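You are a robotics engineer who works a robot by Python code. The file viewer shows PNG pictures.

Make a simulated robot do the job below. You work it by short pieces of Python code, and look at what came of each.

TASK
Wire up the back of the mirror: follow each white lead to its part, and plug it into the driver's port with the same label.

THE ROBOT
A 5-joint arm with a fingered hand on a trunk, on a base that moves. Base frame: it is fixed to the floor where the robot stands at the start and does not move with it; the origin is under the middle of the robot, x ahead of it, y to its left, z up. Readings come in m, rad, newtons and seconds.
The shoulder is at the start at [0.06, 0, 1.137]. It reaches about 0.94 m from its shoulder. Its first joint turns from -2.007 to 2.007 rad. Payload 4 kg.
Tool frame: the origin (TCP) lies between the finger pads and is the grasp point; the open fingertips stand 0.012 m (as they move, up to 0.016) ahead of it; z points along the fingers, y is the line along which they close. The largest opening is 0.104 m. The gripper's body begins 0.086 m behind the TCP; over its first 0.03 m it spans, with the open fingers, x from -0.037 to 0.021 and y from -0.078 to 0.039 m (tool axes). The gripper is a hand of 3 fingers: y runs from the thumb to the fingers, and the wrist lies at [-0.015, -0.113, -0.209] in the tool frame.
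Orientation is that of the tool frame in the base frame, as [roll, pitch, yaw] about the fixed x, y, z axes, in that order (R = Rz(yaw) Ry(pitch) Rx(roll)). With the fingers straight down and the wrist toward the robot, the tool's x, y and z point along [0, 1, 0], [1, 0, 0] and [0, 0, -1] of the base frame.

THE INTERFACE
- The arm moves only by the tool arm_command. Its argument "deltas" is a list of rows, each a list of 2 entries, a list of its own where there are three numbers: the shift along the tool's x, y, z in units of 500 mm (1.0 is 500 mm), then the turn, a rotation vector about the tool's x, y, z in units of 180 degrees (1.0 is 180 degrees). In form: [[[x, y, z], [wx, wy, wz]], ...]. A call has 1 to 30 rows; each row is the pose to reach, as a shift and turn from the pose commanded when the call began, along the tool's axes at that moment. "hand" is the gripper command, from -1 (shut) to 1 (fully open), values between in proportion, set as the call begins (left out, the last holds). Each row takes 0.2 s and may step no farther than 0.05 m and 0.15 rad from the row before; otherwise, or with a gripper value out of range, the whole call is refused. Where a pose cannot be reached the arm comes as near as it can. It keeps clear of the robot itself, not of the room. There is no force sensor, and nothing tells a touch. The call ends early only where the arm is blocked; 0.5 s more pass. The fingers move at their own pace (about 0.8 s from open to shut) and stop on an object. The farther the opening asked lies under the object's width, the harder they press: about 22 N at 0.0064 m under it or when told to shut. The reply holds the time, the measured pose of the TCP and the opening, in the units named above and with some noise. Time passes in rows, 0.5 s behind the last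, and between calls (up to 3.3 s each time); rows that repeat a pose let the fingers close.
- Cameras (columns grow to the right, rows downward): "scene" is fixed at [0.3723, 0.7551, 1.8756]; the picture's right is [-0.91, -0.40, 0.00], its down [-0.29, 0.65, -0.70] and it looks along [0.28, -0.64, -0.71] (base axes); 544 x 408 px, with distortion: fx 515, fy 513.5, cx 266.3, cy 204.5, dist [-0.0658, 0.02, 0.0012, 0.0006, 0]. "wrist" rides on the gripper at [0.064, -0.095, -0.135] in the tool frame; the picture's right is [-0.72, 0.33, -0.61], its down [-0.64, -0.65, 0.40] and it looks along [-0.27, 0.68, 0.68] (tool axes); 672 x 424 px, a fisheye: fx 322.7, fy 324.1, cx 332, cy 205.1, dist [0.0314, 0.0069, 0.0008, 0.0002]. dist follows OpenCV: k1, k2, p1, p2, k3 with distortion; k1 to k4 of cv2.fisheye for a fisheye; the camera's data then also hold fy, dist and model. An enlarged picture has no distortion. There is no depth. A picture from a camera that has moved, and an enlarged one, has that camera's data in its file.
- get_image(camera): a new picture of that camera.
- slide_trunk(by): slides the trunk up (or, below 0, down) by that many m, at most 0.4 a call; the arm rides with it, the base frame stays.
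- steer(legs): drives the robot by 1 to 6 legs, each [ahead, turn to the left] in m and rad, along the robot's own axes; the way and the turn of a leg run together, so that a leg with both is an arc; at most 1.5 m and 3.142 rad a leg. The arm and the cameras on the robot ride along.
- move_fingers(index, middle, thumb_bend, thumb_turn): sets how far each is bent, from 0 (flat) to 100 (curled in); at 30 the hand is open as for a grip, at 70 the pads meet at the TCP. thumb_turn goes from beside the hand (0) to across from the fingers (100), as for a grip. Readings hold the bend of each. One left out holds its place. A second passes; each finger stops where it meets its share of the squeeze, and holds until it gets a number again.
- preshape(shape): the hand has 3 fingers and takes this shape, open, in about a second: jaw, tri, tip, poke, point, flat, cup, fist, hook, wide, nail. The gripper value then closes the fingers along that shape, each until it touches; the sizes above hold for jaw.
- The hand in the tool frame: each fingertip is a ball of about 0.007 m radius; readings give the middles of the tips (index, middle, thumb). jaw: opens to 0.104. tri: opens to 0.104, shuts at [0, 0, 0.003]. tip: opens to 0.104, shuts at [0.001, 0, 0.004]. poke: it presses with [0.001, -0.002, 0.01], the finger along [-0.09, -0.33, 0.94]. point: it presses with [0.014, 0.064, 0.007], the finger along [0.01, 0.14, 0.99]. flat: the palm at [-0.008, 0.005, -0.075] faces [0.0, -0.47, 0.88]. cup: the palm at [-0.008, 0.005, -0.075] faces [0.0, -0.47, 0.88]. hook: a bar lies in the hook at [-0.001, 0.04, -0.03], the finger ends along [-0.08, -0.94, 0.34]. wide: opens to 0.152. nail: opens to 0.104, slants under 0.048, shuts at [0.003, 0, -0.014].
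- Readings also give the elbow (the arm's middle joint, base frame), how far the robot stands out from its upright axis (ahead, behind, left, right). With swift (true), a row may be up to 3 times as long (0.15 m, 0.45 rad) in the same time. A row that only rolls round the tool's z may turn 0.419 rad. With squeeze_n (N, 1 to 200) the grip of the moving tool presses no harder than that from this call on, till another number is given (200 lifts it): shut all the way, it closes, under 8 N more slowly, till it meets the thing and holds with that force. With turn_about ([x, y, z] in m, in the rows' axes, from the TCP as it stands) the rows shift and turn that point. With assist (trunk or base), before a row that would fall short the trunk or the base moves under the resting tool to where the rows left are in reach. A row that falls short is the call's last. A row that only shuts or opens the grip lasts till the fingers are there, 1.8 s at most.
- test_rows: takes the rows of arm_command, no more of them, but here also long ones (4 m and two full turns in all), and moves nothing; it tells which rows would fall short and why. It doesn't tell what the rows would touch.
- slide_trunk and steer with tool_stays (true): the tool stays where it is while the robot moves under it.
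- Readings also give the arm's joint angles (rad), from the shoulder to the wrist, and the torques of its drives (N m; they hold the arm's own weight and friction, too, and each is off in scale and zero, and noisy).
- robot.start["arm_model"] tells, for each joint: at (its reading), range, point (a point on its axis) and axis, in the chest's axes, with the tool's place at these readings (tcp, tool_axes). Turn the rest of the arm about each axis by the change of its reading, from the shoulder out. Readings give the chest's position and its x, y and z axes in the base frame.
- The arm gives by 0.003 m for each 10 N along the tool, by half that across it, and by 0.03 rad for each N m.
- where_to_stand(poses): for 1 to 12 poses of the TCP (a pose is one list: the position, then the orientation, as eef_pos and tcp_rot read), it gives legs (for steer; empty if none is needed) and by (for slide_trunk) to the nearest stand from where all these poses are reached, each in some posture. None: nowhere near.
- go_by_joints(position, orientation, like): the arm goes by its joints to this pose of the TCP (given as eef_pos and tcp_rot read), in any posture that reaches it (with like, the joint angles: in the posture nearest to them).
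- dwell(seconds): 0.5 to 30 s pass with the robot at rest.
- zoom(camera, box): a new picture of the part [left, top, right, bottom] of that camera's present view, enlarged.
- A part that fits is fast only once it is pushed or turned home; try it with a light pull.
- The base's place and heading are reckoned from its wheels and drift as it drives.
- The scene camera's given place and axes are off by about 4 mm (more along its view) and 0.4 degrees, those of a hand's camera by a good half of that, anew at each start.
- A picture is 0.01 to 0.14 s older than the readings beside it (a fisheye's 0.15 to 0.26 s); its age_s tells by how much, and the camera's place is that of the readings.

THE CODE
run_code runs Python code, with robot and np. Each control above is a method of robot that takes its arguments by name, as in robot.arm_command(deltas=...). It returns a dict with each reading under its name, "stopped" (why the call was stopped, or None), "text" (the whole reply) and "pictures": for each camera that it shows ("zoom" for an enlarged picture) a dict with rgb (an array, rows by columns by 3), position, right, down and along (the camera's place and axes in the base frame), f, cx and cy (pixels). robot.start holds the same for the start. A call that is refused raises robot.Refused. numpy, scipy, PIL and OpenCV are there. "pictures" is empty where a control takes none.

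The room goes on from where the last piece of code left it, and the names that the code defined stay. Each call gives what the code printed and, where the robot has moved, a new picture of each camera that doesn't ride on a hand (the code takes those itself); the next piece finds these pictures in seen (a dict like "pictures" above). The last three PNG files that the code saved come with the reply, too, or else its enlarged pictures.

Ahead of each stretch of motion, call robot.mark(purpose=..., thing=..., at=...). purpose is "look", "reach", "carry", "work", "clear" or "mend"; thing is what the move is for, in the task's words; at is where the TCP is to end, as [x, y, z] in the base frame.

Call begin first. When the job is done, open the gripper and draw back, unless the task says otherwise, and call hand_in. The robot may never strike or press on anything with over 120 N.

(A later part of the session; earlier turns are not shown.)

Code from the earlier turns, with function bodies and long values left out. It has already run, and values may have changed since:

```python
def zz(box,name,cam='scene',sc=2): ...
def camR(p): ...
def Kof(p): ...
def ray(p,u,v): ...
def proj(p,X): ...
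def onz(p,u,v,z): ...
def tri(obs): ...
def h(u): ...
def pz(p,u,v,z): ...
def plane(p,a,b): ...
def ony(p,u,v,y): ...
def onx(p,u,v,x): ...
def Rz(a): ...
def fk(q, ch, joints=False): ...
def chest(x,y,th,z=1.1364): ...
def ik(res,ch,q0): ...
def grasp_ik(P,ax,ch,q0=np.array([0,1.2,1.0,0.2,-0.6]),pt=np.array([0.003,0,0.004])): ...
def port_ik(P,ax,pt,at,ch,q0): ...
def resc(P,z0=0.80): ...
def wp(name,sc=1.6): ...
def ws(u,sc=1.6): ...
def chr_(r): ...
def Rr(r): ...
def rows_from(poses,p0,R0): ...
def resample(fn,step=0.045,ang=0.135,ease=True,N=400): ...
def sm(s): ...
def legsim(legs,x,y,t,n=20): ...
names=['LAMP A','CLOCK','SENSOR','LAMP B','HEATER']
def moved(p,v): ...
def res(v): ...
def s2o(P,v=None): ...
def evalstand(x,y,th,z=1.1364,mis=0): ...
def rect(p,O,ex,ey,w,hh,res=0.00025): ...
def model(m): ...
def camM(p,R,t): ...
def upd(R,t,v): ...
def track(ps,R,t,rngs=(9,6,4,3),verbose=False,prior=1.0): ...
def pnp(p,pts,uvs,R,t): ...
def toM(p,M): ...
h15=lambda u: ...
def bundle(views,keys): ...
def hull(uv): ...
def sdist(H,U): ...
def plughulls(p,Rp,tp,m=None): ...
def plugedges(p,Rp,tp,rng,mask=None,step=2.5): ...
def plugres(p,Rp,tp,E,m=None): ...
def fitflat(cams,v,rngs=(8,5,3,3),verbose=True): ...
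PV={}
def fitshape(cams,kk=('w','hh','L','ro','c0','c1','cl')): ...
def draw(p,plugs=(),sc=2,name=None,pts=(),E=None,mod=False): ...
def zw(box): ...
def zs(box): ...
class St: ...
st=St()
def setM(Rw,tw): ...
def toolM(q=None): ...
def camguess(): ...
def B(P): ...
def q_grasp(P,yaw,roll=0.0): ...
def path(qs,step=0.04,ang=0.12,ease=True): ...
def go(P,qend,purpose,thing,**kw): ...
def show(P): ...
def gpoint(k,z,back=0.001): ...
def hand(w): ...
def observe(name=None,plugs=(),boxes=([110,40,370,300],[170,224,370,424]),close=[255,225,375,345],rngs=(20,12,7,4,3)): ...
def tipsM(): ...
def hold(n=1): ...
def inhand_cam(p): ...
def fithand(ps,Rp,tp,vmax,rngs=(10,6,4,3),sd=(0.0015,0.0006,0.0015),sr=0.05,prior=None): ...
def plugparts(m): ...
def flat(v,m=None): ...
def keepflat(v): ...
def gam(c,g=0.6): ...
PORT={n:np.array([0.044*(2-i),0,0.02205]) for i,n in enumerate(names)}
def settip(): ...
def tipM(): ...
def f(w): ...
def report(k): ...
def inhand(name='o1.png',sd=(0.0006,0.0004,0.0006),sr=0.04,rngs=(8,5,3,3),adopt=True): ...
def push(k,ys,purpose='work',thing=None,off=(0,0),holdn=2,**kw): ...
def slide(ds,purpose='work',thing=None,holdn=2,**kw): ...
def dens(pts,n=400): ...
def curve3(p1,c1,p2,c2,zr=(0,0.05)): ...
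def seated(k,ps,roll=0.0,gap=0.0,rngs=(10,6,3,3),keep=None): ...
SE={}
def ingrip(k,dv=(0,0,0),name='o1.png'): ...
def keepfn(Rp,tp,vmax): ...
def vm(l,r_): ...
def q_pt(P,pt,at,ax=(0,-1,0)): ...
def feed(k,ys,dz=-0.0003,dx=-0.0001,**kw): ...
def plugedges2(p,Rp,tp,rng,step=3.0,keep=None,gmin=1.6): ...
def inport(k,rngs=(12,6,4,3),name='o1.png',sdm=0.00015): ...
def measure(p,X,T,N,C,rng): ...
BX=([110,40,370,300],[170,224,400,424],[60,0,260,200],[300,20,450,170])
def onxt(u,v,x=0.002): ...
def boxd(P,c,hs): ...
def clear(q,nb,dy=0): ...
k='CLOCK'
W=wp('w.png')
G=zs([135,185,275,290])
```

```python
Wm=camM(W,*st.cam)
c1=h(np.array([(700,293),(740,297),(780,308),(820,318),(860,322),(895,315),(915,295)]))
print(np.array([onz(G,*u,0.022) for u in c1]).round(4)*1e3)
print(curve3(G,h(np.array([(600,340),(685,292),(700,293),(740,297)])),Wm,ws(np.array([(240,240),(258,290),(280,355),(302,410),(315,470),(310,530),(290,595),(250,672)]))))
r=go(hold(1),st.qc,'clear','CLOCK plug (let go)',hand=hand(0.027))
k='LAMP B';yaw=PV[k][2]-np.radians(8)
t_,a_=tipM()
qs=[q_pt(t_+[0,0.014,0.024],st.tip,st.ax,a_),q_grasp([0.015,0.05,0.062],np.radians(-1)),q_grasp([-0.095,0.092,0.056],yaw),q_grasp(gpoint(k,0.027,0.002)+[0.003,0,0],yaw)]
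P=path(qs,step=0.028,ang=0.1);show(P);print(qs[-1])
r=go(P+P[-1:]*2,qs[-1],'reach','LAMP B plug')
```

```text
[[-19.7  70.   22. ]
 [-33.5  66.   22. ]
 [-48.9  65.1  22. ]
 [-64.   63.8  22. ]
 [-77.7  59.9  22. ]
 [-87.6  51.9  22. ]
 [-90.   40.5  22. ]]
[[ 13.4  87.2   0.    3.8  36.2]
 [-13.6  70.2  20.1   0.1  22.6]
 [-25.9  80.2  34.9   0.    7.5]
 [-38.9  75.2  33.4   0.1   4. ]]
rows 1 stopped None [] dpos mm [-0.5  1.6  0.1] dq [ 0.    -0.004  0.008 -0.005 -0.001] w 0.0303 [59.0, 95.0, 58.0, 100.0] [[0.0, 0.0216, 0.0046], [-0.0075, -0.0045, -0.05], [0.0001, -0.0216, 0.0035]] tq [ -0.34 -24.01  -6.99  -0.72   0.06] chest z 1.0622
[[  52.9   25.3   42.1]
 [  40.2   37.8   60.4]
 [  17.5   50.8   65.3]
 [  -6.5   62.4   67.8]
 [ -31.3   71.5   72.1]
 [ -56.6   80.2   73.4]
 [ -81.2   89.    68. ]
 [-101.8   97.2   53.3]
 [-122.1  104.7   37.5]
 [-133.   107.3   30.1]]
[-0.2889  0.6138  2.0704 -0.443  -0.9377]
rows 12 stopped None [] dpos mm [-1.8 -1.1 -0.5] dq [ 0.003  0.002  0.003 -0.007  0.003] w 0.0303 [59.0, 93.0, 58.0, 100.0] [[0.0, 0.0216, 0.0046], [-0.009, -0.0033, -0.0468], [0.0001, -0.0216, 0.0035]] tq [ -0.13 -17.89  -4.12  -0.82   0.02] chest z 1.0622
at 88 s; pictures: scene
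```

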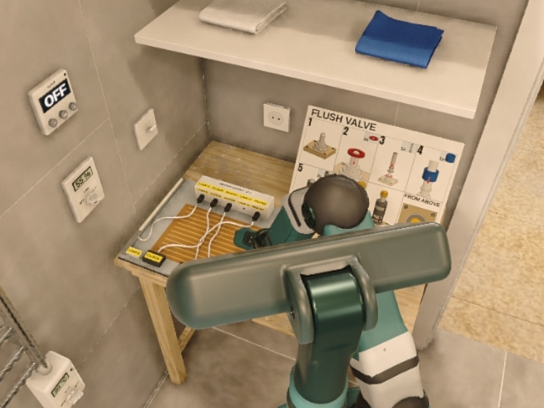

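```python
pc=observe(rngs=(25,14,7,4,3),boxes=BX);W=wp('w.png');T=tipsM();print(np.array(T)*1e3)
v=fitflat(st.ps[:2]+[pc],PV[k]);print(PV[k])
draw(pc,[flat(v)],pts=[(T[0],.007),(T[2],.007)],name='o1.png',sc=1.5);
G=zs([165,178,265,252]);draw(G,name='g1.png');
```

```text
n [[356, 25, 0, 0], [47, 15, 0, 0], [17, 12, 0, 0], [249, 39, 0, 0], [35, 11, 0, 0]] med 0.1 sd mm [0.0401 0.0386 0.0579]
cam shift from guess mm [0.4 0.4 0.5] deg [ 0.1  -0.26 -0.15]
pinch pt in M [-132.7  105.1   27.7] shift [0.3 0.3 0.7]
mirror by readings [ 0.9162 -0.1332  0.812 ] [0.01 0.2  1.07]
[[-111.102   104.1187   27.3562]
 [-135.549   130.2652   72.7619]
 [-154.2713  105.996    27.9481]]
[-135.9  102.8] 6.46 [89, 96, 145] 0.25
[-0.1358  0.1027  0.1166]
at 88 s; pictures: w.png, o1.png, g1.png
```

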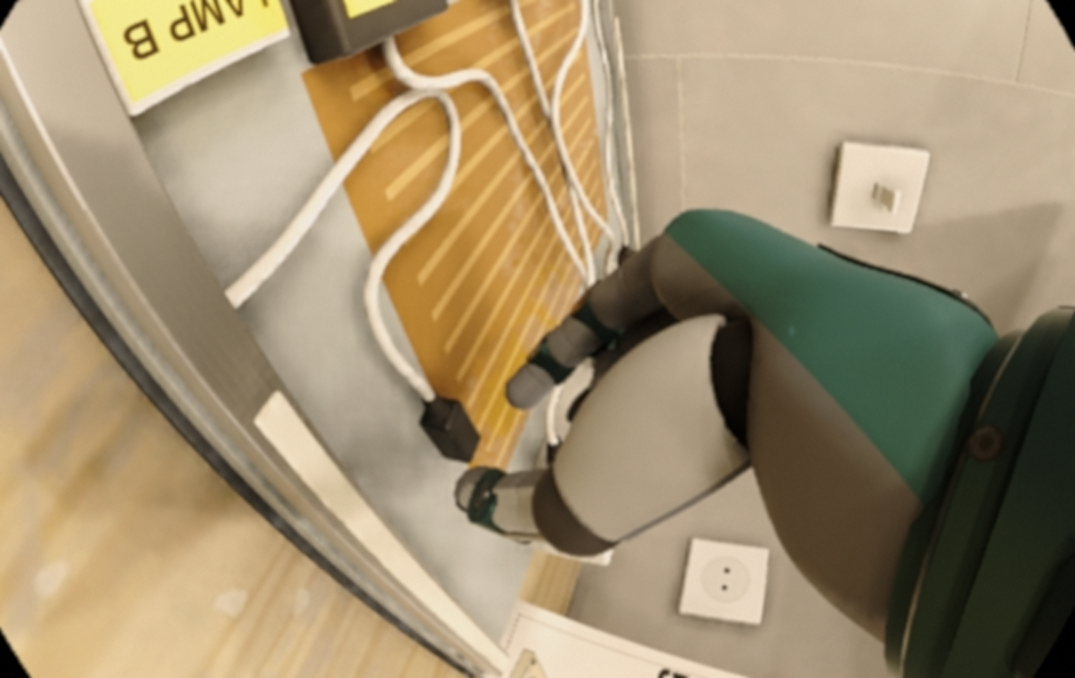

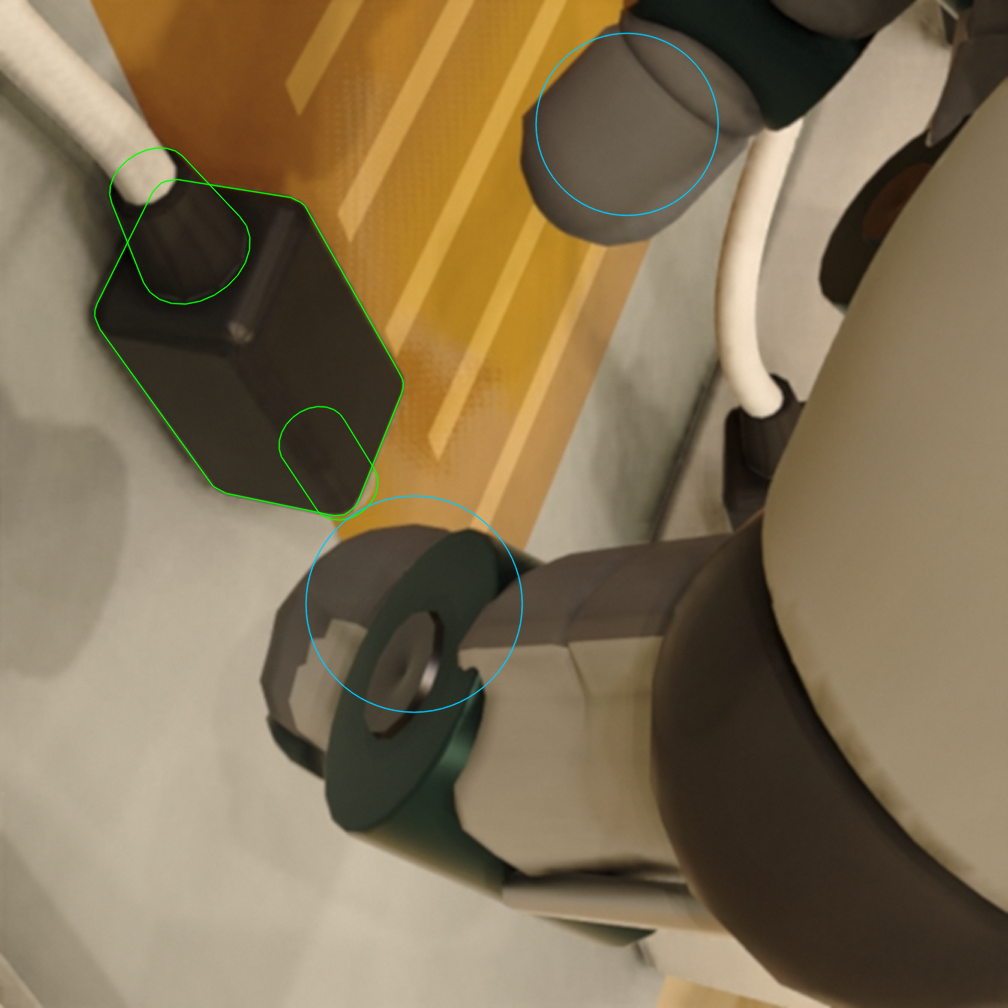

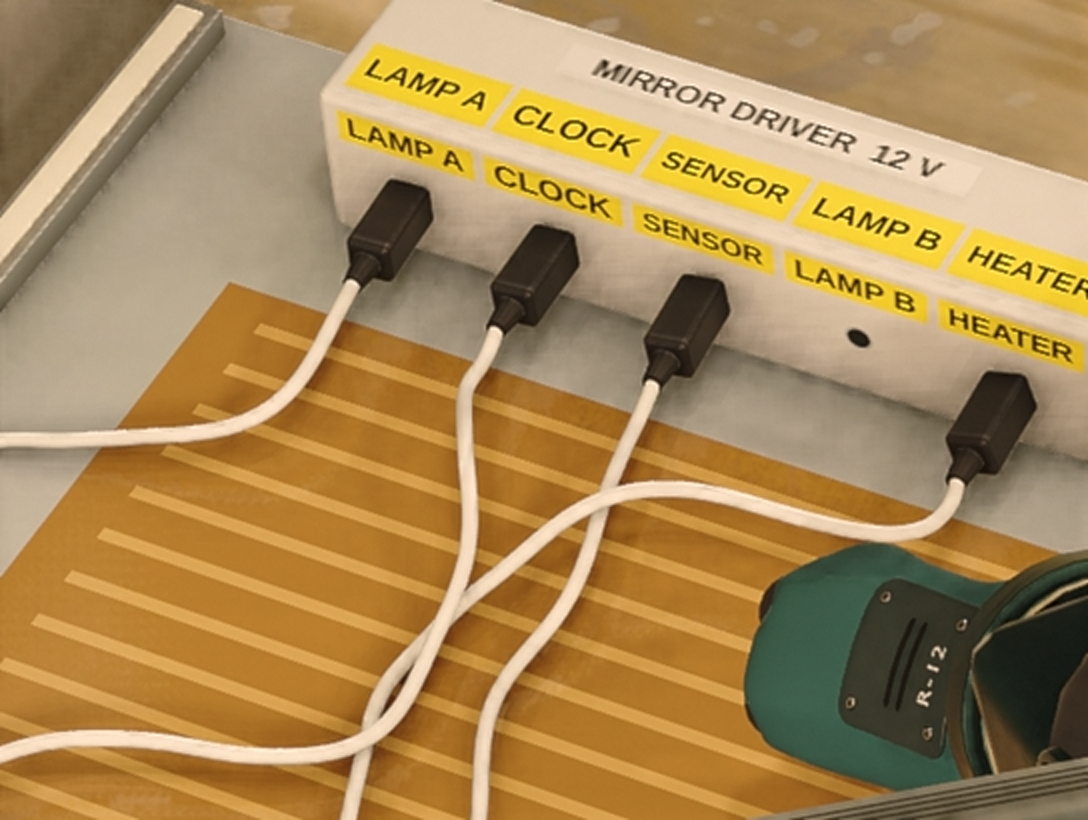

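```python
PV[k]=v
for k_ in ('LAMP A','CLOCK','SENSOR','HEATER'): SE[k_]=seated(k_,[G],rngs=(6,4,3,3))
q2=q_grasp(gpoint(k,0.0089,0.002)+[0.003,0,0],yaw)
P=path([q2],step=0.011);show(P)
r=go(P+P[-1:]*2,q2,'reach','LAMP B plug')
pc=observe(rngs=(12,7,4,3),boxes=BX);T=tipsM();print(np.array(T)*1e3)
v=fitflat([pc],PV[k])
draw(pc,[flat(PV[k])],pts=[(T[0],.007),(T[2],.007)],name='o1.png',sc=1.5);
```

```text
LAMP A front face - port mm [-0.03 -0.07 -0.01] deg [-0.3  0.1  2.8] [63] 0.16
CLOCK front face - port mm [-0.   -0.23 -0.  ] deg [0.6 3.2 0.4] [65] 0.07
SENSOR front face - port mm [-0.03 -0.05 -0.01] deg [-1.6  6.1  3.2] [66] 0.17
HEATER front face - port mm [-0.    0.11 -0.  ] deg [-1.2 15.3  0.3] [68] 0.09
[[-132.7  107.4   25.4]
 [-132.9  107.3   16.5]
 [-133.1  107.3   12. ]]
rows 5 stopped None [] dpos mm [-0.6  0.6 -0.9] dq [ 0.002  0.003  0.002 -0.007 -0.001] w 0.0303 [59.0, 93.0, 58.0, 100.0] [[0.0, 0.0216, 0.0046], [-0.009, -0.0033, -0.0468], [0.0001, -0.0216, 0.0035]] tq [ -0.26 -17.28  -4.25  -0.81   0.09] chest z 1.0622
n [[204, 14, 0, 0], [18, 2, 0, 0], [2, 2, 0, 0], [238, 21, 0, 0], [13, 1, 0, 0]] med 0.1 sd mm [0.0551 0.0444 0.0597]
cam shift from guess mm [-1.  -0.2 -0.6] deg [-0.2   0.29  0.24]
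pinch pt in M [-133.9  104.7    8.3] shift [-0.7 -0.  -0.6]
mirror by readings [ 0.9172 -0.1324  0.8111] [0.26 0.01 0.88]
[[-112.284   103.9432    7.7605]
 [-136.4656  130.146    53.2756]
 [-155.4572  105.5309    8.7649]]
[-135.97  102.66] 6.82 [133] 0.22
at 89 s; pictures: scene, o1.png
```

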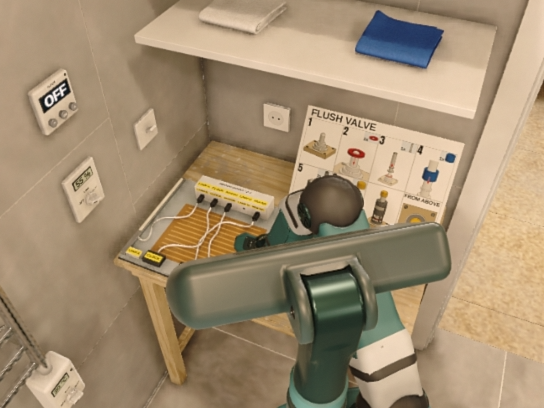

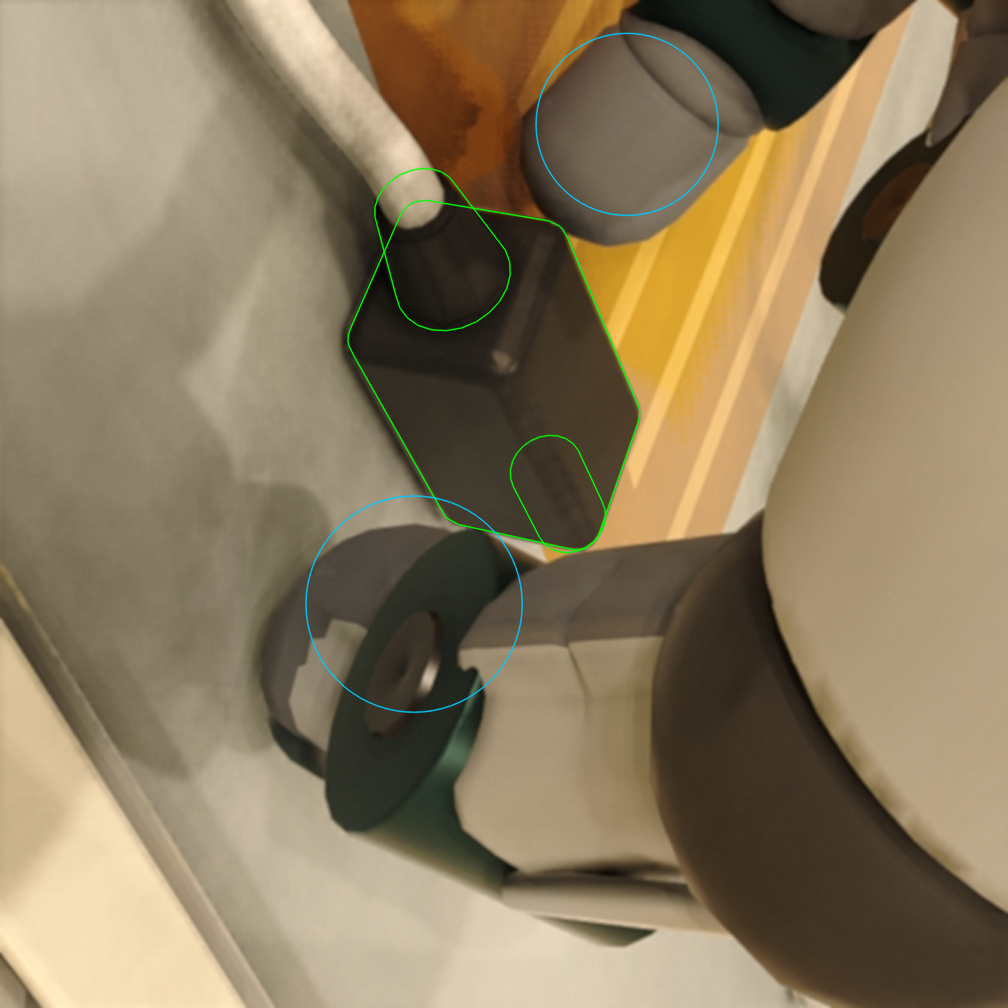

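```python
r=go(hold(1),st.qc,'reach','LAMP B plug',hand=-1.0)
pc=observe(rngs=(12,7,4,3),boxes=BX);ingrip(k)
```

```text
rows 1 stopped None [] dpos mm [-0.6  0.5 -0.9] dq [ 0.002  0.003  0.002 -0.007  0.001] w 0.011 [69.0, 96.0, 65.0, 100.0] [[0.0014, 0.0089, 0.0036], [-0.0097, -0.0028, -0.0508], [-0.0007, -0.0134, 0.0026]] tq [ -0.36 -17.96  -4.1   -0.79   0.05] chest z 1.0622
n [[197, 14, 0, 0], [15, 2, 0, 0], [2, 2, 0, 0], [238, 21, 0, 0], [13, 1, 0, 0]] med 0.1 sd mm [0.0546 0.047  0.0615]
cam shift from guess mm [ 0.2  0.1 -0.3] deg [ 0.11 -0.14 -0.15]
pinch pt in M [-133.8  104.8    8. ] shift [ 0.   0.  -0.3]
mirror by readings [ 0.9175 -0.1321  0.8114] [0.15 0.14 1.02]
flat plug in tool [-0.5765 -2.0039  6.456 ]
at 90 s; pictures: scene, o1.png
```

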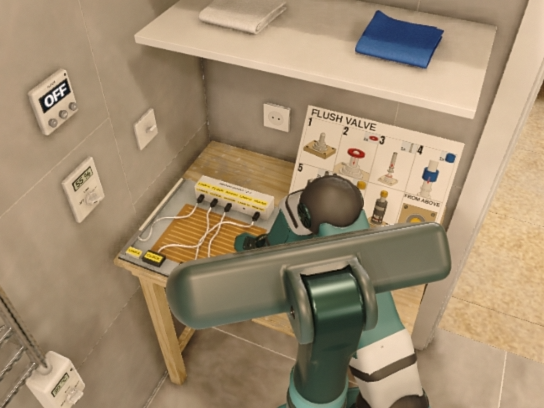

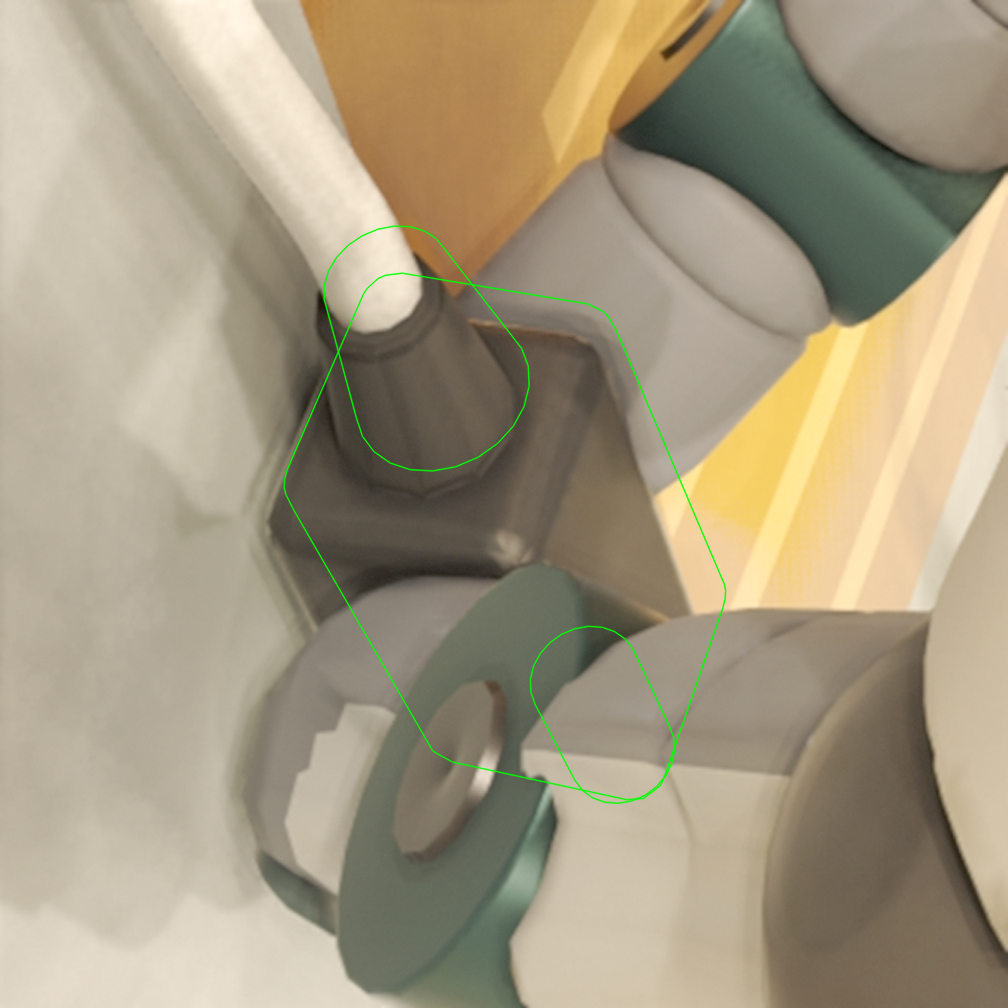

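```python
st.tp=st.tp+st.Rp[:,0]*(-0.0022);settip()
t0,a0=tipM();a1=np.array([np.radians(3),-1,0]);print(t0,a0)
goal=PORT[k]+[0,0.007,0.0005]
qs=[q_pt(t0+[0.003,-0.001,0.022],st.tip,st.ax,a0),q_pt([-0.10,0.058,0.052],st.tip,st.ax,0.6*a0+0.4*a1),q_pt([-0.054,0.019,0.050],st.tip,st.ax,a1),q_pt([-0.0445,0.009,0.035],st.tip,st.ax,a1),q_pt(goal,st.tip,st.ax,a1)]
P=path(qs,step=0.02);show(P);print(toolM(qs[-1]))
r=go(P+P[-1:]*2,qs[-1],'carry','LAMP B plug to the LAMP B port')
W=wp('w.png')
```

```text
[-0.1361  0.0802  0.0065] [ 0.1124 -0.9937  0.    ]
[[-131.8  105.9   22. ]
 [-126.6  104.9   34.7]
 [-113.2   96.5   44.4]
 [-100.4   87.4   54.4]
 [ -87.4   77.    62.4]
 [ -73.2   65.3   63.8]
 [ -59.3   53.6   60.1]
 [ -47.    42.3   52.2]
 [ -41.    35.4   36.9]
 [ -40.7   33.9   27.8]]
(array([-0.0407,  0.0339,  0.0278]), array([[ 0.139 ,  0.9894,  0.0423],
       [ 0.7745, -0.082 , -0.6272],
       [-0.6171,  0.12  , -0.7777]]))
rows 12 stopped None [] dpos mm [-0.3  1.5 -1.2] dq [ 0.001  0.     0.004 -0.004  0.004] w 0.0106 [69.0, 100.0, 64.0, 100.0] [[0.0014, 0.0089, 0.0036], [-0.0086, -0.0027, -0.0595], [0.0005, -0.0116, 0.0015]] tq [ -0.51 -21.8   -5.41  -0.93   0.06] chest z 1.0622
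at 93 s; pictures: scene, w.png
```

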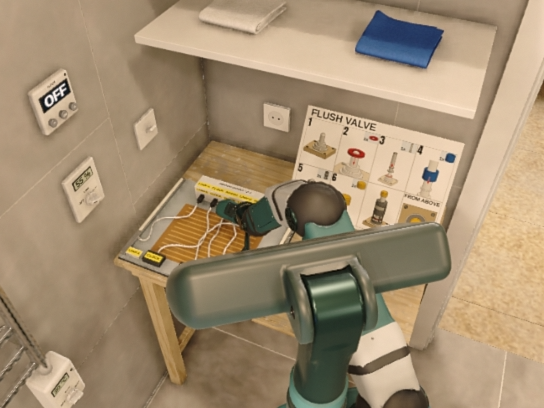

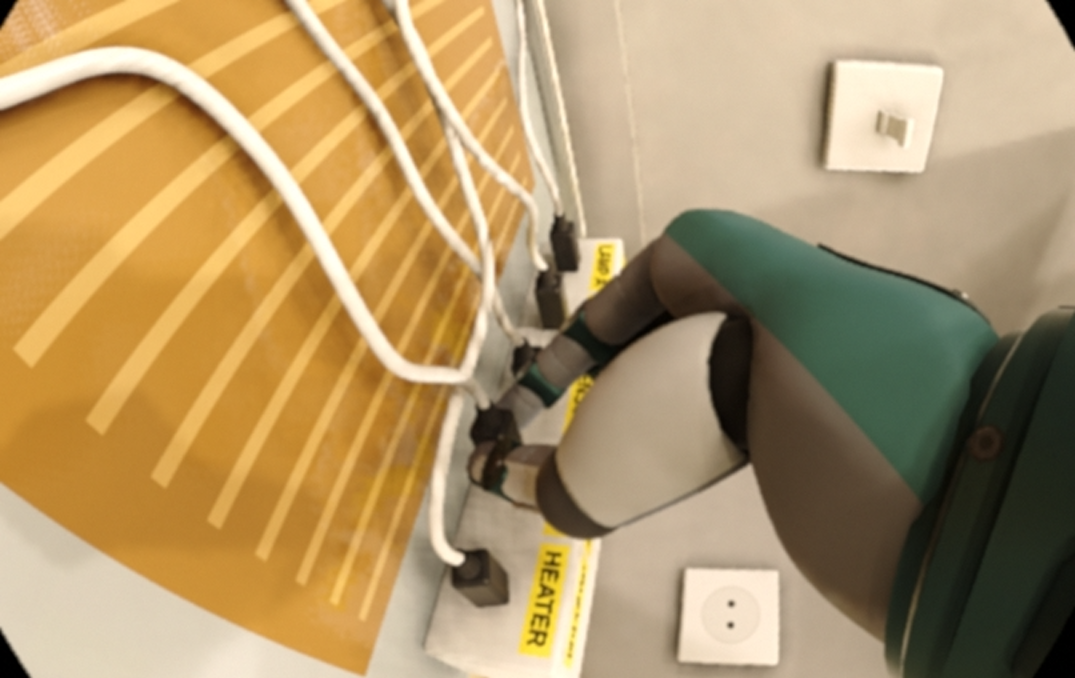

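```python
st.filled=names
VMAX2n=vm(625,585)
pc=observe(rngs=(20,12,7,4,3),boxes=BX);inhand(rngs=(30,20,12,8,5,3),sd=(0.0015,0.002,0.0015),sr=0.1);report(k);print(st.tp*1e3)
```

```text
n [[272, 32, 0, 7], [85, 26, 0, 32], [136, 0, 0, 0], [66, 29, 0, 14], [14, 6, 0, 14]] med 0.12 sd mm [0.0296 0.0191 0.0277]
cam shift from guess mm [0.6 1.  0.3] deg [ 0.22 -0.04 -0.07]
pinch pt in M [-40.   32.6  24.5] shift [ 0.5  1.1 -0.1]
mirror by readings [ 0.9169 -0.1335  0.8108] [0.1  0.16 1.1 ]
edges [159] med px 0.31 moved mm [ 0.61 -0.69 -1.13] deg (pitch,roll,yaw) [ 1.04  3.57 -4.21]
tip moved in hand [ 0.71 -2.35 -0.75]
tip - port mm [-1.77  9.38  0.12] axis deg x,z [-1.17 -1.64]
[-0.2445 -5.3724  5.5633]
at 93 s; pictures: o1.png
```

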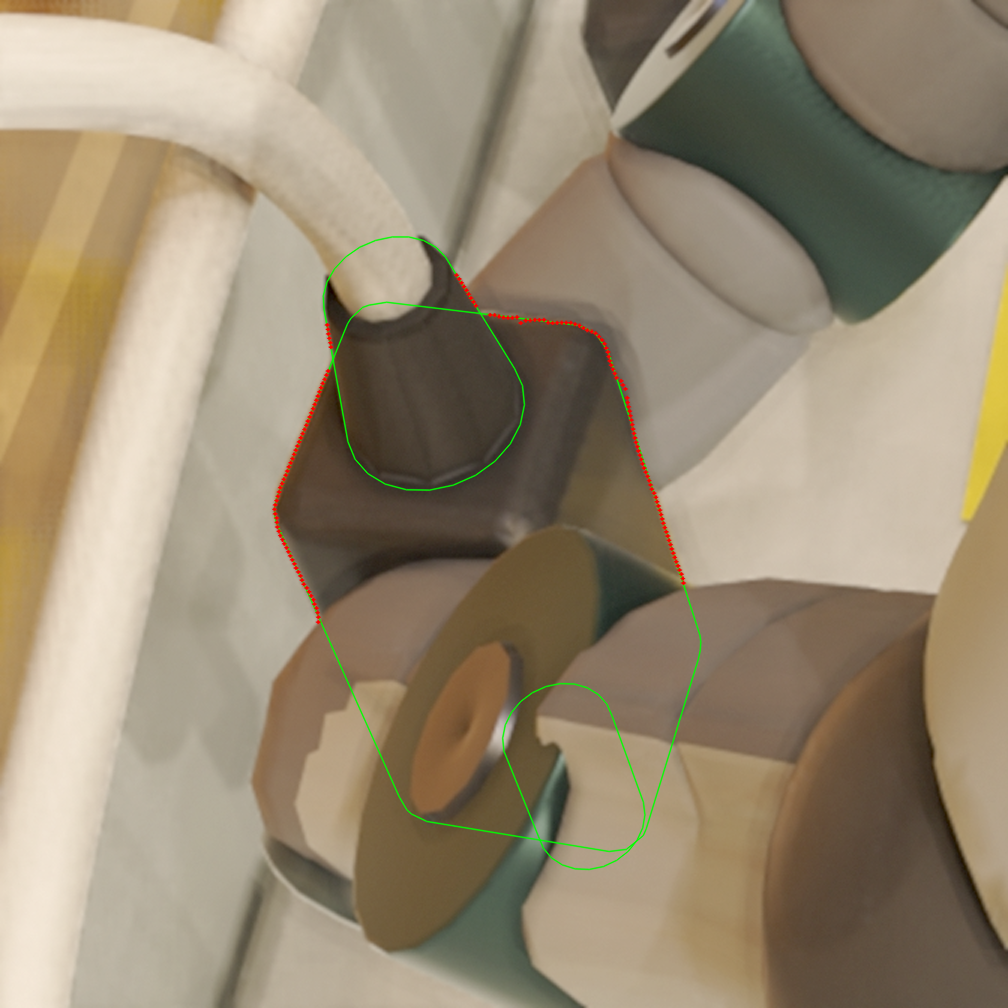

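```python
qe=q_pt(PORT[k]+[-0.0004,0.003,-0.0003],st.tip,st.ax,[np.radians(1),-1,0]);print(toolM(qe))
P=path([qe],step=0.016,ang=0.08);show(P)
r=go(P+P[-1:]*2,qe,'carry','LAMP B plug to the LAMP B port')
pc=observe(rngs=(20,12,7,4,3),boxes=BX);inhand(rngs=(20,12,6,4,3),sd=(0.001,0.0006,0.001),sr=0.08);report(k);
```

```text
(array([-0.0395,  0.029 ,  0.0262]), array([[ 0.0736,  0.9971,  0.0213],
       [ 0.7629, -0.0425, -0.6452],
       [-0.6423,  0.0638, -0.7638]]))
[[-39.5  29.   26.2]]
rows 3 stopped None [] dpos mm [-0.6  0.9 -2.1] dq [ 0.     0.001  0.007 -0.015  0.002] w 0.0106 [69.0, 100.0, 64.0, 100.0] [[0.0014, 0.0089, 0.0036], [-0.0086, -0.0027, -0.0595], [0.0005, -0.0116, 0.0015]] tq [ -0.14 -21.23  -5.7   -0.94   0.07] chest z 1.0622
n [[254, 30, 0, 5], [71, 22, 0, 33], [104, 0, 0, 0], [89, 32, 0, 10], [9, 2, 0, 15]] med 0.33 sd mm [0.0356 0.0266 0.0446]
cam shift from guess mm [-0.   0.7 -1.8] deg [-0.37 -0.15  0.16]
pinch pt in M [-38.9  27.   22.5] shift [ 0.5  0.6 -0.7]
mirror by readings [ 0.9167 -0.1345  0.8124] [0.14 0.16 1.14]
edges [155] med px 0.23 moved mm [ 0.03 -0.12 -0.06] deg (pitch,roll,yaw) [ 0.46  0.62 -0.51]
tip moved in hand [ 0.13 -0.33  0.07]
tip - port mm [-0.09  3.64 -0.99] axis deg x,z [ 0.65 -0.09]
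at 94 s; pictures: scene, o1.png
```

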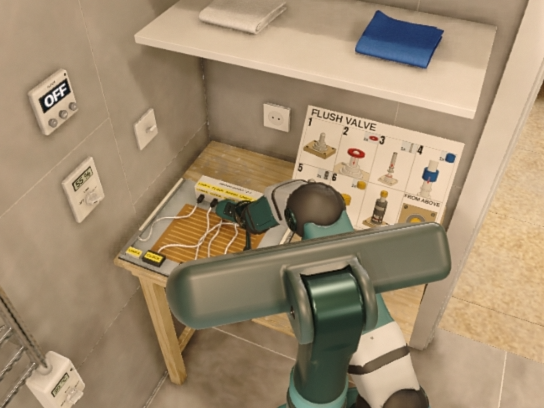

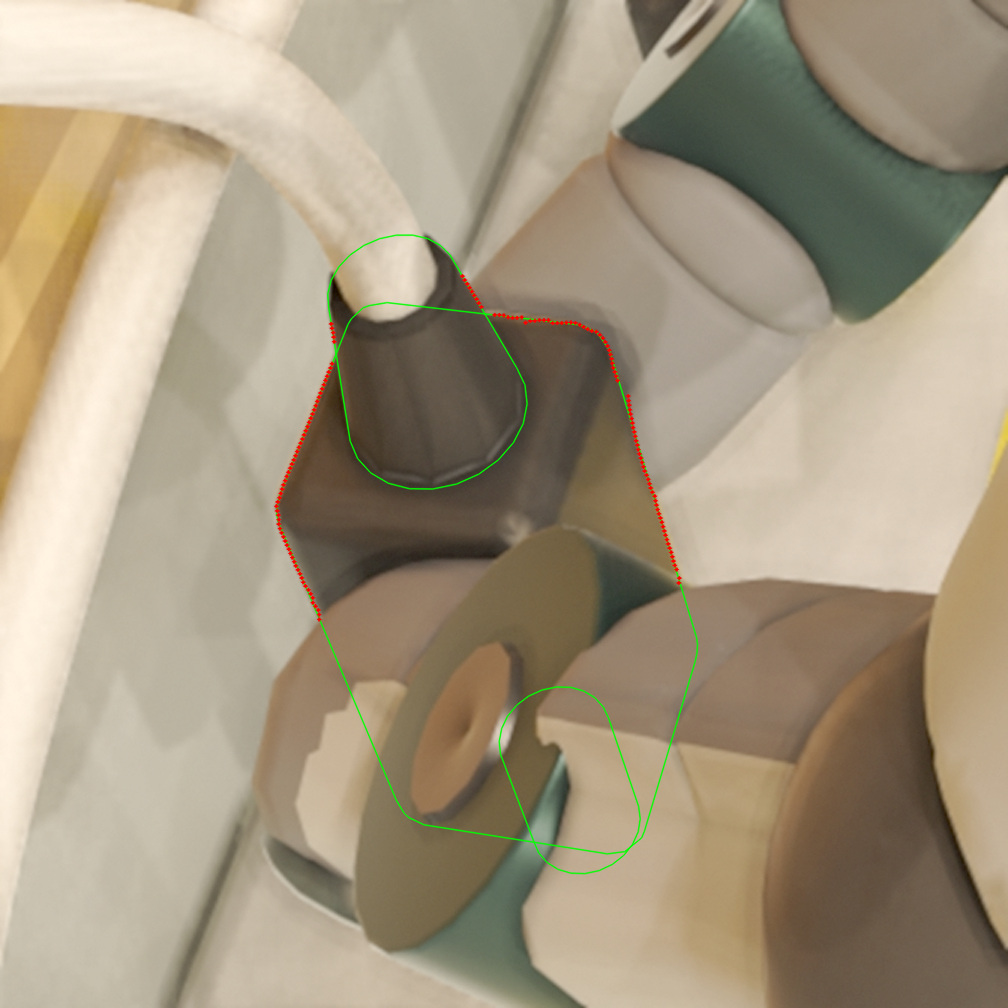

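```python
pc=observe(rngs=(12,7,4,3),boxes=BX);inhand();d=report(k);
```

```text
n [[250, 30, 0, 5], [71, 22, 0, 32], [104, 0, 0, 0], [88, 32, 0, 10], [9, 2, 0, 15]] med 0.13 sd mm [0.0327 0.0203 0.0336]
cam shift from guess mm [ 0.  -0.1  0.2] deg [ 0.06  0.02 -0.01]
pinch pt in M [-38.9  27.   22.5] shift [-0. -0.  0.]
mirror by readings [ 0.9168 -0.1345  0.8125] [0.08 0.14 1.15]
edges [155] med px 0.22 moved mm [ 0.01 -0.03 -0.03] deg (pitch,roll,yaw) [-0.03 -0.   -0.03]
tip moved in hand [-0.   -0.04 -0.04]
tip - port mm [-0.15  3.64 -0.97] axis deg x,z [ 0.6  -0.12]
at 94 s; pictures: o1.png
```

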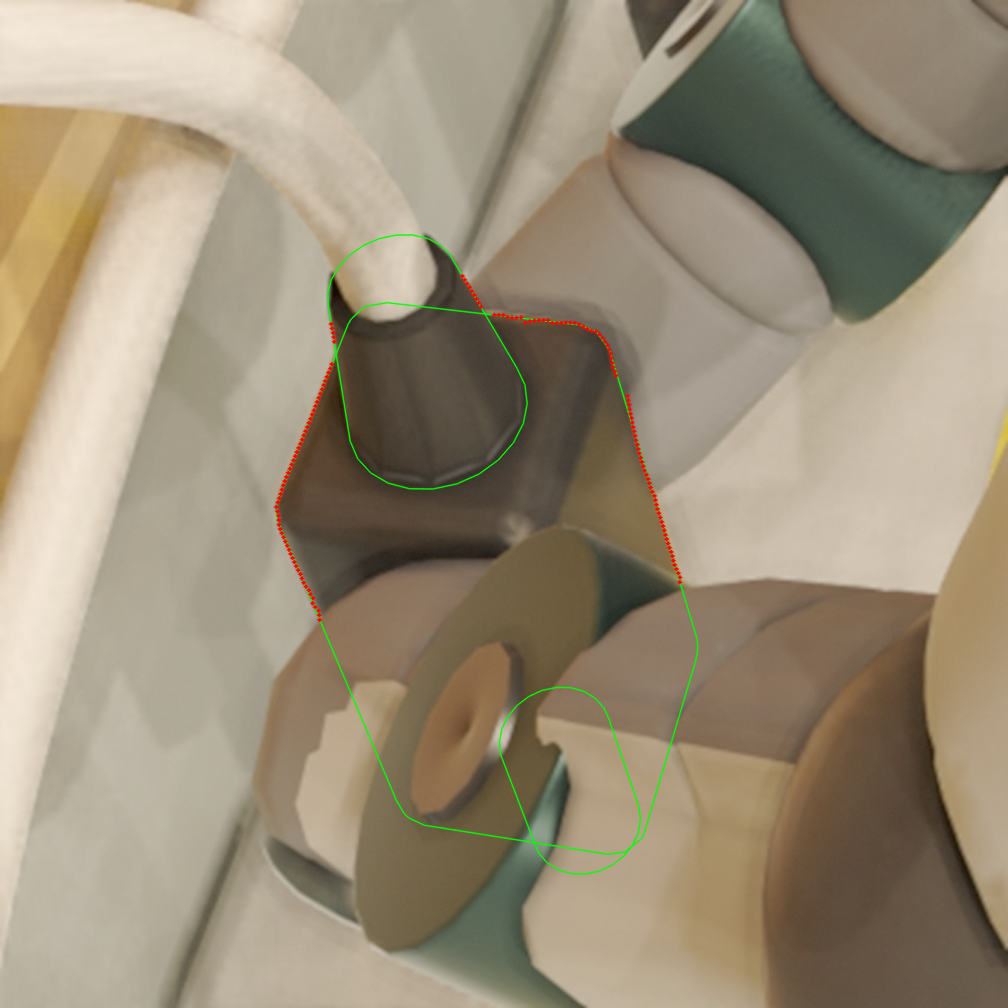

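```python
r=slide([[0,-0.0025,0.0004],[0,-0.0055,0.0004],[0,-0.009,0.0004]])
pc=observe(rngs=(20,12,7,4,3),boxes=BX);inhand(rngs=(20,12,6,4,3),sd=(0.001,0.0006,0.001),sr=0.08);report(k);
```

```text
rows 5 stopped None [] dpos mm [-1.2  3.6  1.1] dq [-0.002 -0.004  0.01  -0.008  0.001] w 0.0106 [69.0, 100.0, 64.0, 100.0] [[0.0014, 0.0089, 0.0036], [-0.0086, -0.0027, -0.0595], [0.0005, -0.0116, 0.0015]] tq [  2.41 -22.39  -7.24  -1.29  -0.11] chest z 1.0618
n [[249, 28, 0, 1], [59, 18, 0, 29], [116, 0, 0, 0], [81, 30, 0, 15], [4, 0, 0, 11]] med 0.13 sd mm [0.0327 0.0236 0.0328]
cam shift from guess mm [-0.1  1.4  2.3] deg [0.06 0.09 0.07]
pinch pt in M [-38.9  19.6  24.8] shift [0.  1.6 2. ]
mirror by readings [ 0.918  -0.1339  0.812 ] [0.08 0.19 1.06]
edges [142] med px 0.27 moved mm [ 0.67  0.06 -0.08] deg (pitch,roll,yaw) [ 2.83 -0.56 -0.19]
tip moved in hand [ 1.4  -0.1   0.75]
tip - port mm [-0.11 -3.16 -0.03] axis deg x,z [ 0.42 -3.01]
at 95 s; pictures: scene, o1.png
```

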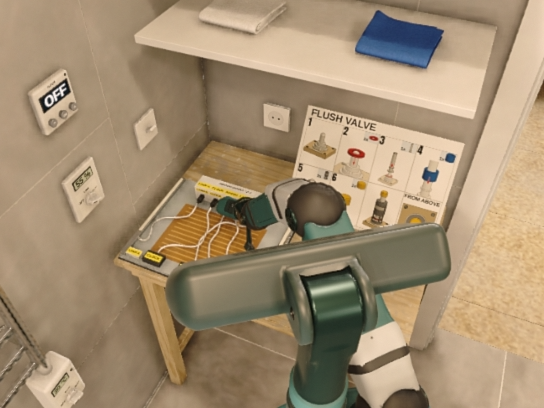

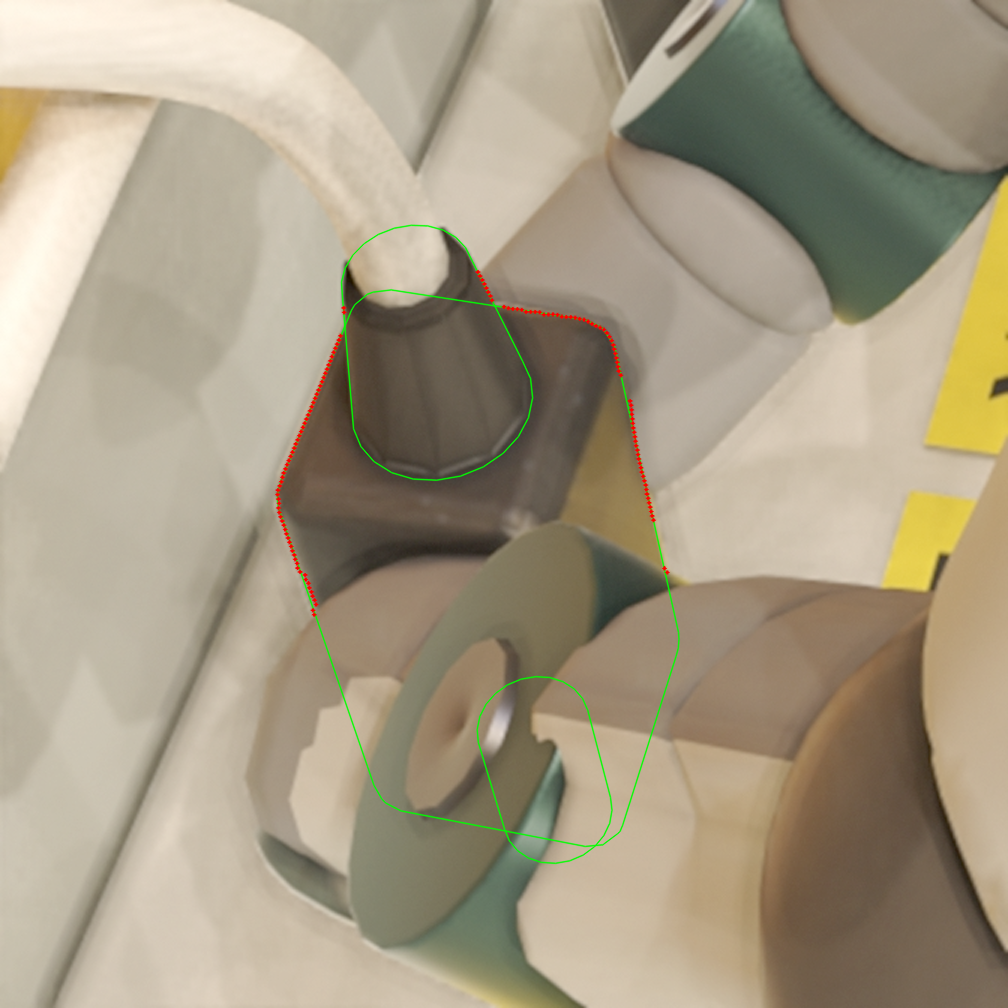

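```python
r=slide([[0,-0.003,-0.0007],[0,-0.006,-0.001],[0,-0.0085,-0.001],[0,-0.0105,-0.001]],holdn=3)
pc=observe(rngs=(20,12,7,4,3),boxes=BX);inport(k,rngs=(25,14,8,4,3));
```

```text
rows 7 stopped None [] dpos mm [-0.   6.4  1.1] dq [-0.003 -0.007  0.015 -0.006  0.005] w 0.0102 [69.0, 100.0, 64.0, 100.0] [[0.0014, 0.0089, 0.0036], [-0.0086, -0.0027, -0.0595], [0.0021, -0.0118, 0.0019]] tq [  8.64 -22.67  -8.85  -1.87  -0.4 ] chest z 1.064
n [[212, 37, 0, 0], [46, 17, 0, 23], [108, 0, 0, 0], [75, 28, 0, 17], [2, 4, 0, 9]] med 0.14 sd mm [0.0356 0.0256 0.0315]
cam shift from guess mm [0.1 2.9 0.5] deg [0.17 0.12 0.06]
pinch pt in M [-38.8  12.3  23.5] shift [ 0.1  3.1 -0.1]
mirror by readings [ 0.9176 -0.1339  0.8123] [0.17 0.19 1.14]
edges 165 0.24 tp [ 1.2 -5.1  5.2]
tip - port mm [ 0.06 -9.9  -0.23] axis deg x,z [-0.26  0.12]
at 97 s; pictures: scene, o1.png
```

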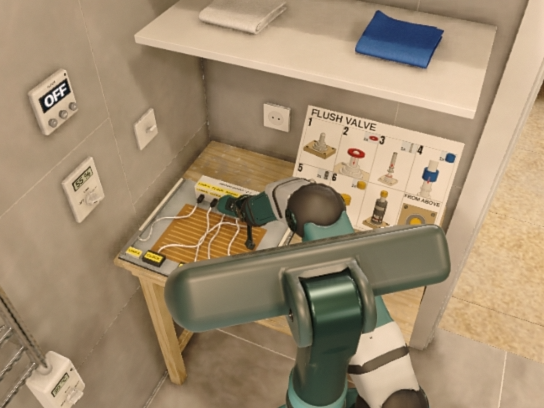

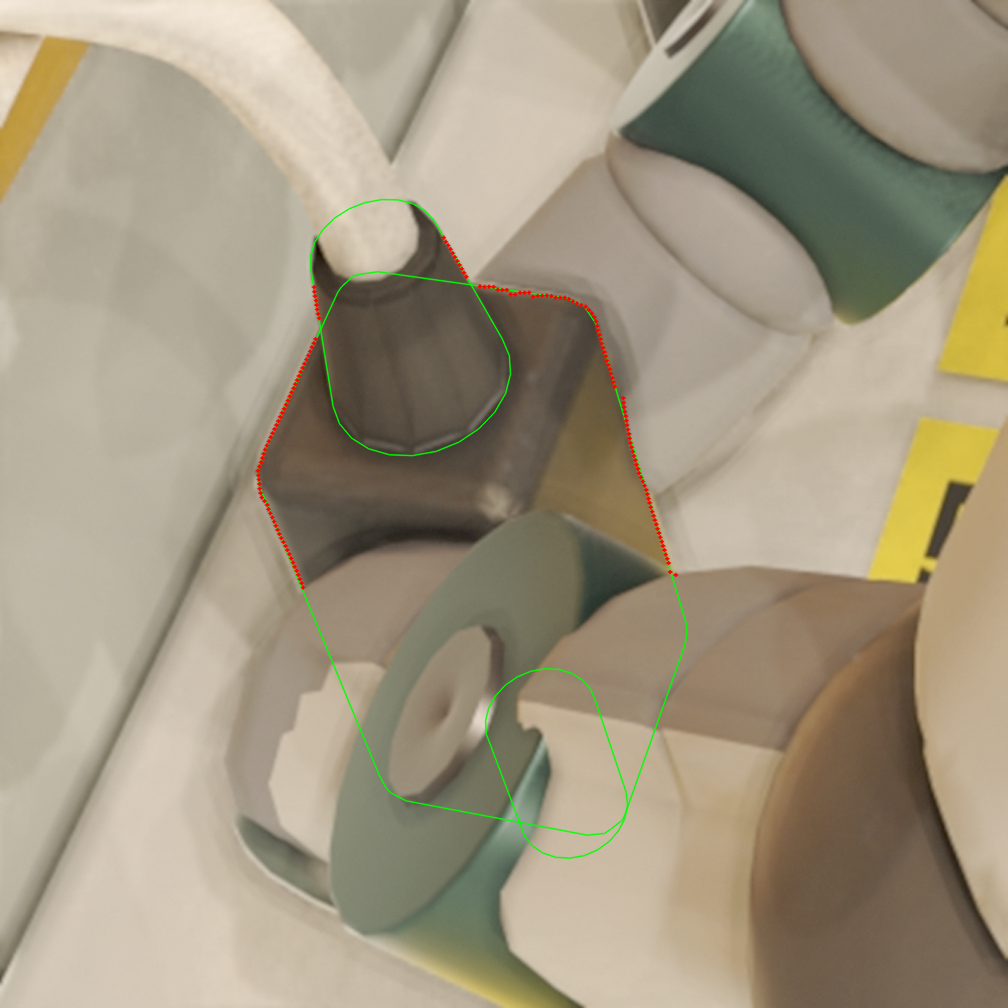

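```python
r=slide([[0,0.0045,0],[0,0.0087,0]],thing='LAMP B plug (light pull)')
pc=observe(rngs=(25,14,7,4,3),boxes=BX);inport(k,rngs=(30,18,10,5,3));
```

```text
rows 4 stopped None [] dpos mm [-1.7 -0.5 -0.6] dq [ 0.001  0.     0.002 -0.004  0.003] w 0.0104 [68.0, 100.0, 64.0, 100.0] [[0.0014, 0.0089, 0.0036], [-0.0086, -0.0027, -0.0595], [-0.0001, -0.0124, 0.0017]] tq [ -1.65 -21.2   -4.32  -0.44   0.08] chest z 1.062
n [[225, 34, 0, 1], [50, 17, 0, 24], [109, 0, 0, 0], [74, 27, 0, 18], [4, 2, 0, 8]] med 0.13 sd mm [0.0383 0.0245 0.0321]
cam shift from guess mm [ 0.4 -6.5 -0.7] deg [-0.1  -0.02 -0.24]
pinch pt in M [-38.9  14.   23.2] shift [-0.1 -7.  -0.4]
mirror by readings [ 0.9157 -0.1326  0.8109] [0.19 0.16 1.01]
edges 154 0.31 tp [-0.3 -5.   5.8]
tip - port mm [ 0.13 -9.65 -0.23] axis deg x,z [ 0.27 -0.02]
at 98 s; pictures: scene, o1.png
```

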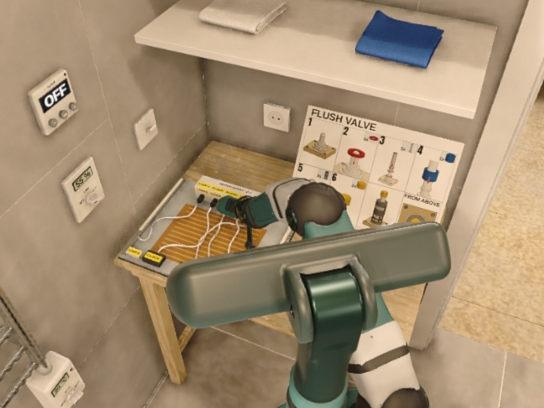

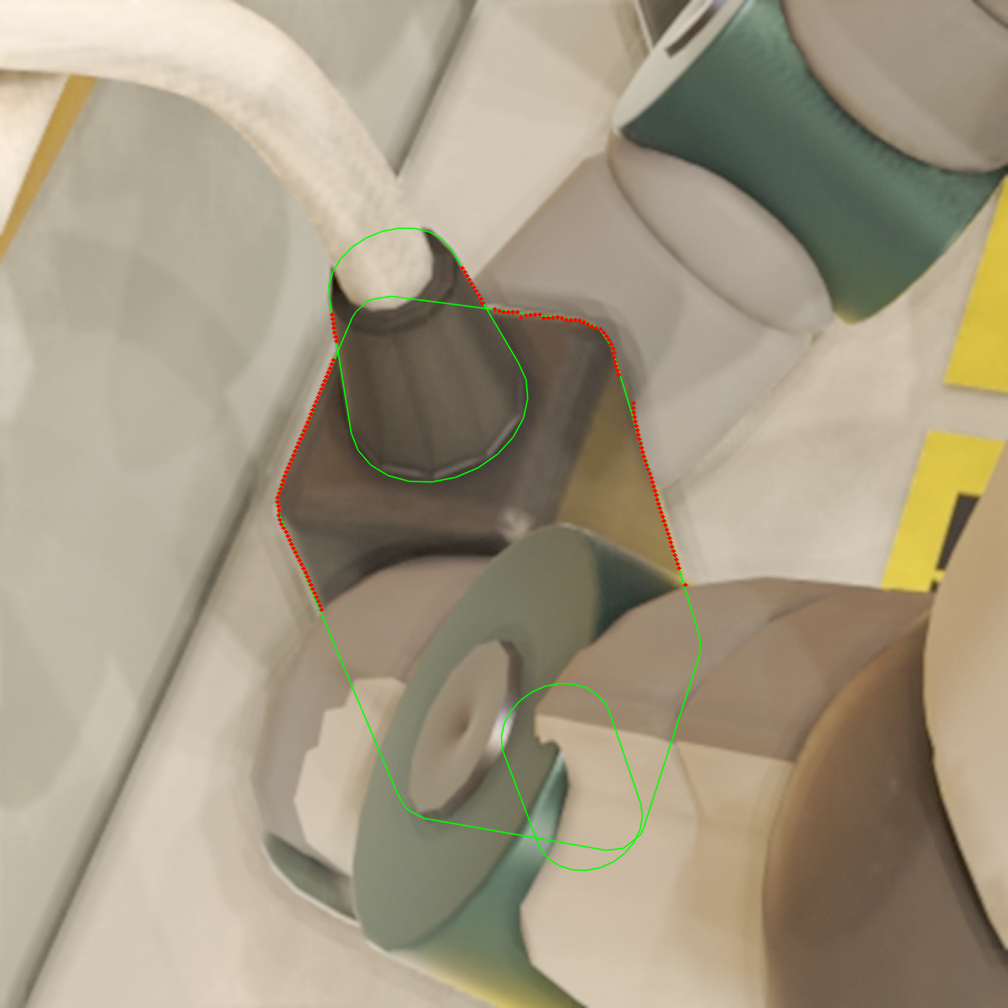

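```python
r=go(hold(1),st.qc,'clear','LAMP B plug (let go)',hand=hand(0.027))
t_,a_=tipM()
qs=[q_pt(t_+[0,0.016,0.026],st.tip,st.ax,a_),q_pt(t_+[-0.008,0.036,0.062],st.tip,st.ax,a_)]
P=path(qs,step=0.03);show(P)
r=go(P,qs[-1],'clear','the mirror (lift the hand clear)')
qe=np.array([-0.26,0.25,2.16,-0.2,-0.88]);print(fk(qe,st.ch,True))
P=path([qe],step=0.042);show(P)
r=go(P+P[-1:],qe,'clear','the mirror (draw back)',hand=1.0)
W=wp('w.png')
```

```text
rows 1 stopped None [] dpos mm [-0.5  0.3  0. ] dq [ 0.001  0.     0.004 -0.004  0.001] w 0.027 [59.0, 94.0, 60.0, 100.0] [[0.0, 0.021, 0.0045], [-0.0081, -0.0034, -0.0483], [0.0005, -0.0219, 0.0037]] tq [ -0.48 -21.68  -5.79  -0.8    0.07] chest z 1.062
[[-38.2  24.1  38.2]
 [-40.   36.   58.3]
 [-44.2  47.2  78.5]
 [-47.2  52.6  88.5]]
rows 4 stopped None [] dpos mm [-1.5  1.5 -0.2] dq [ 0.002 -0.002  0.001  0.003  0.002] w 0.0271 [59.0, 93.0, 60.0, 100.0] [[0.0, 0.021, 0.0045], [-0.0082, -0.0042, -0.047], [0.0005, -0.0219, 0.0037]] tq [ -0.31 -18.99  -6.27  -0.76   0.02] chest z 1.062
(array([ 0.7525, -0.0226,  0.9749]), array([[ 0.0828,  0.9966, -0.0028],
       [ 0.7814, -0.0667, -0.6204],
       [-0.6185,  0.0492, -0.7843]]), array([[0.352 , 0.3599, 0.9621],
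       [0.352 , 0.3599, 1.0621],
       [0.4415, 0.2797, 1.3817],
       [0.6386, 0.103 , 1.1427],
       [0.6805, 0.0655, 1.101 ]]))
[[ -63.    59.6  102.4]
 [ -90.3   73.1  123.2]
 [-118.7   88.5  140.9]
 [-147.9  105.7  155.4]
 [-162.7  114.9  161.3]]
rows 6 stopped None [] dpos mm [-0.2  0.5 -1.7] dq [ 0.     0.005  0.001 -0.004  0.   ] w 0.1039 [30.0, 93.0, 30.0, 97.0] [[0.0004, 0.0582, 0.0023], [-0.0082, -0.0042, -0.047], [0.0002, -0.0586, 0.0015]] tq [  0.17 -13.33  -6.01  -0.71   0.02] chest z 1.062
at 102 s; pictures: scene, w.png
```

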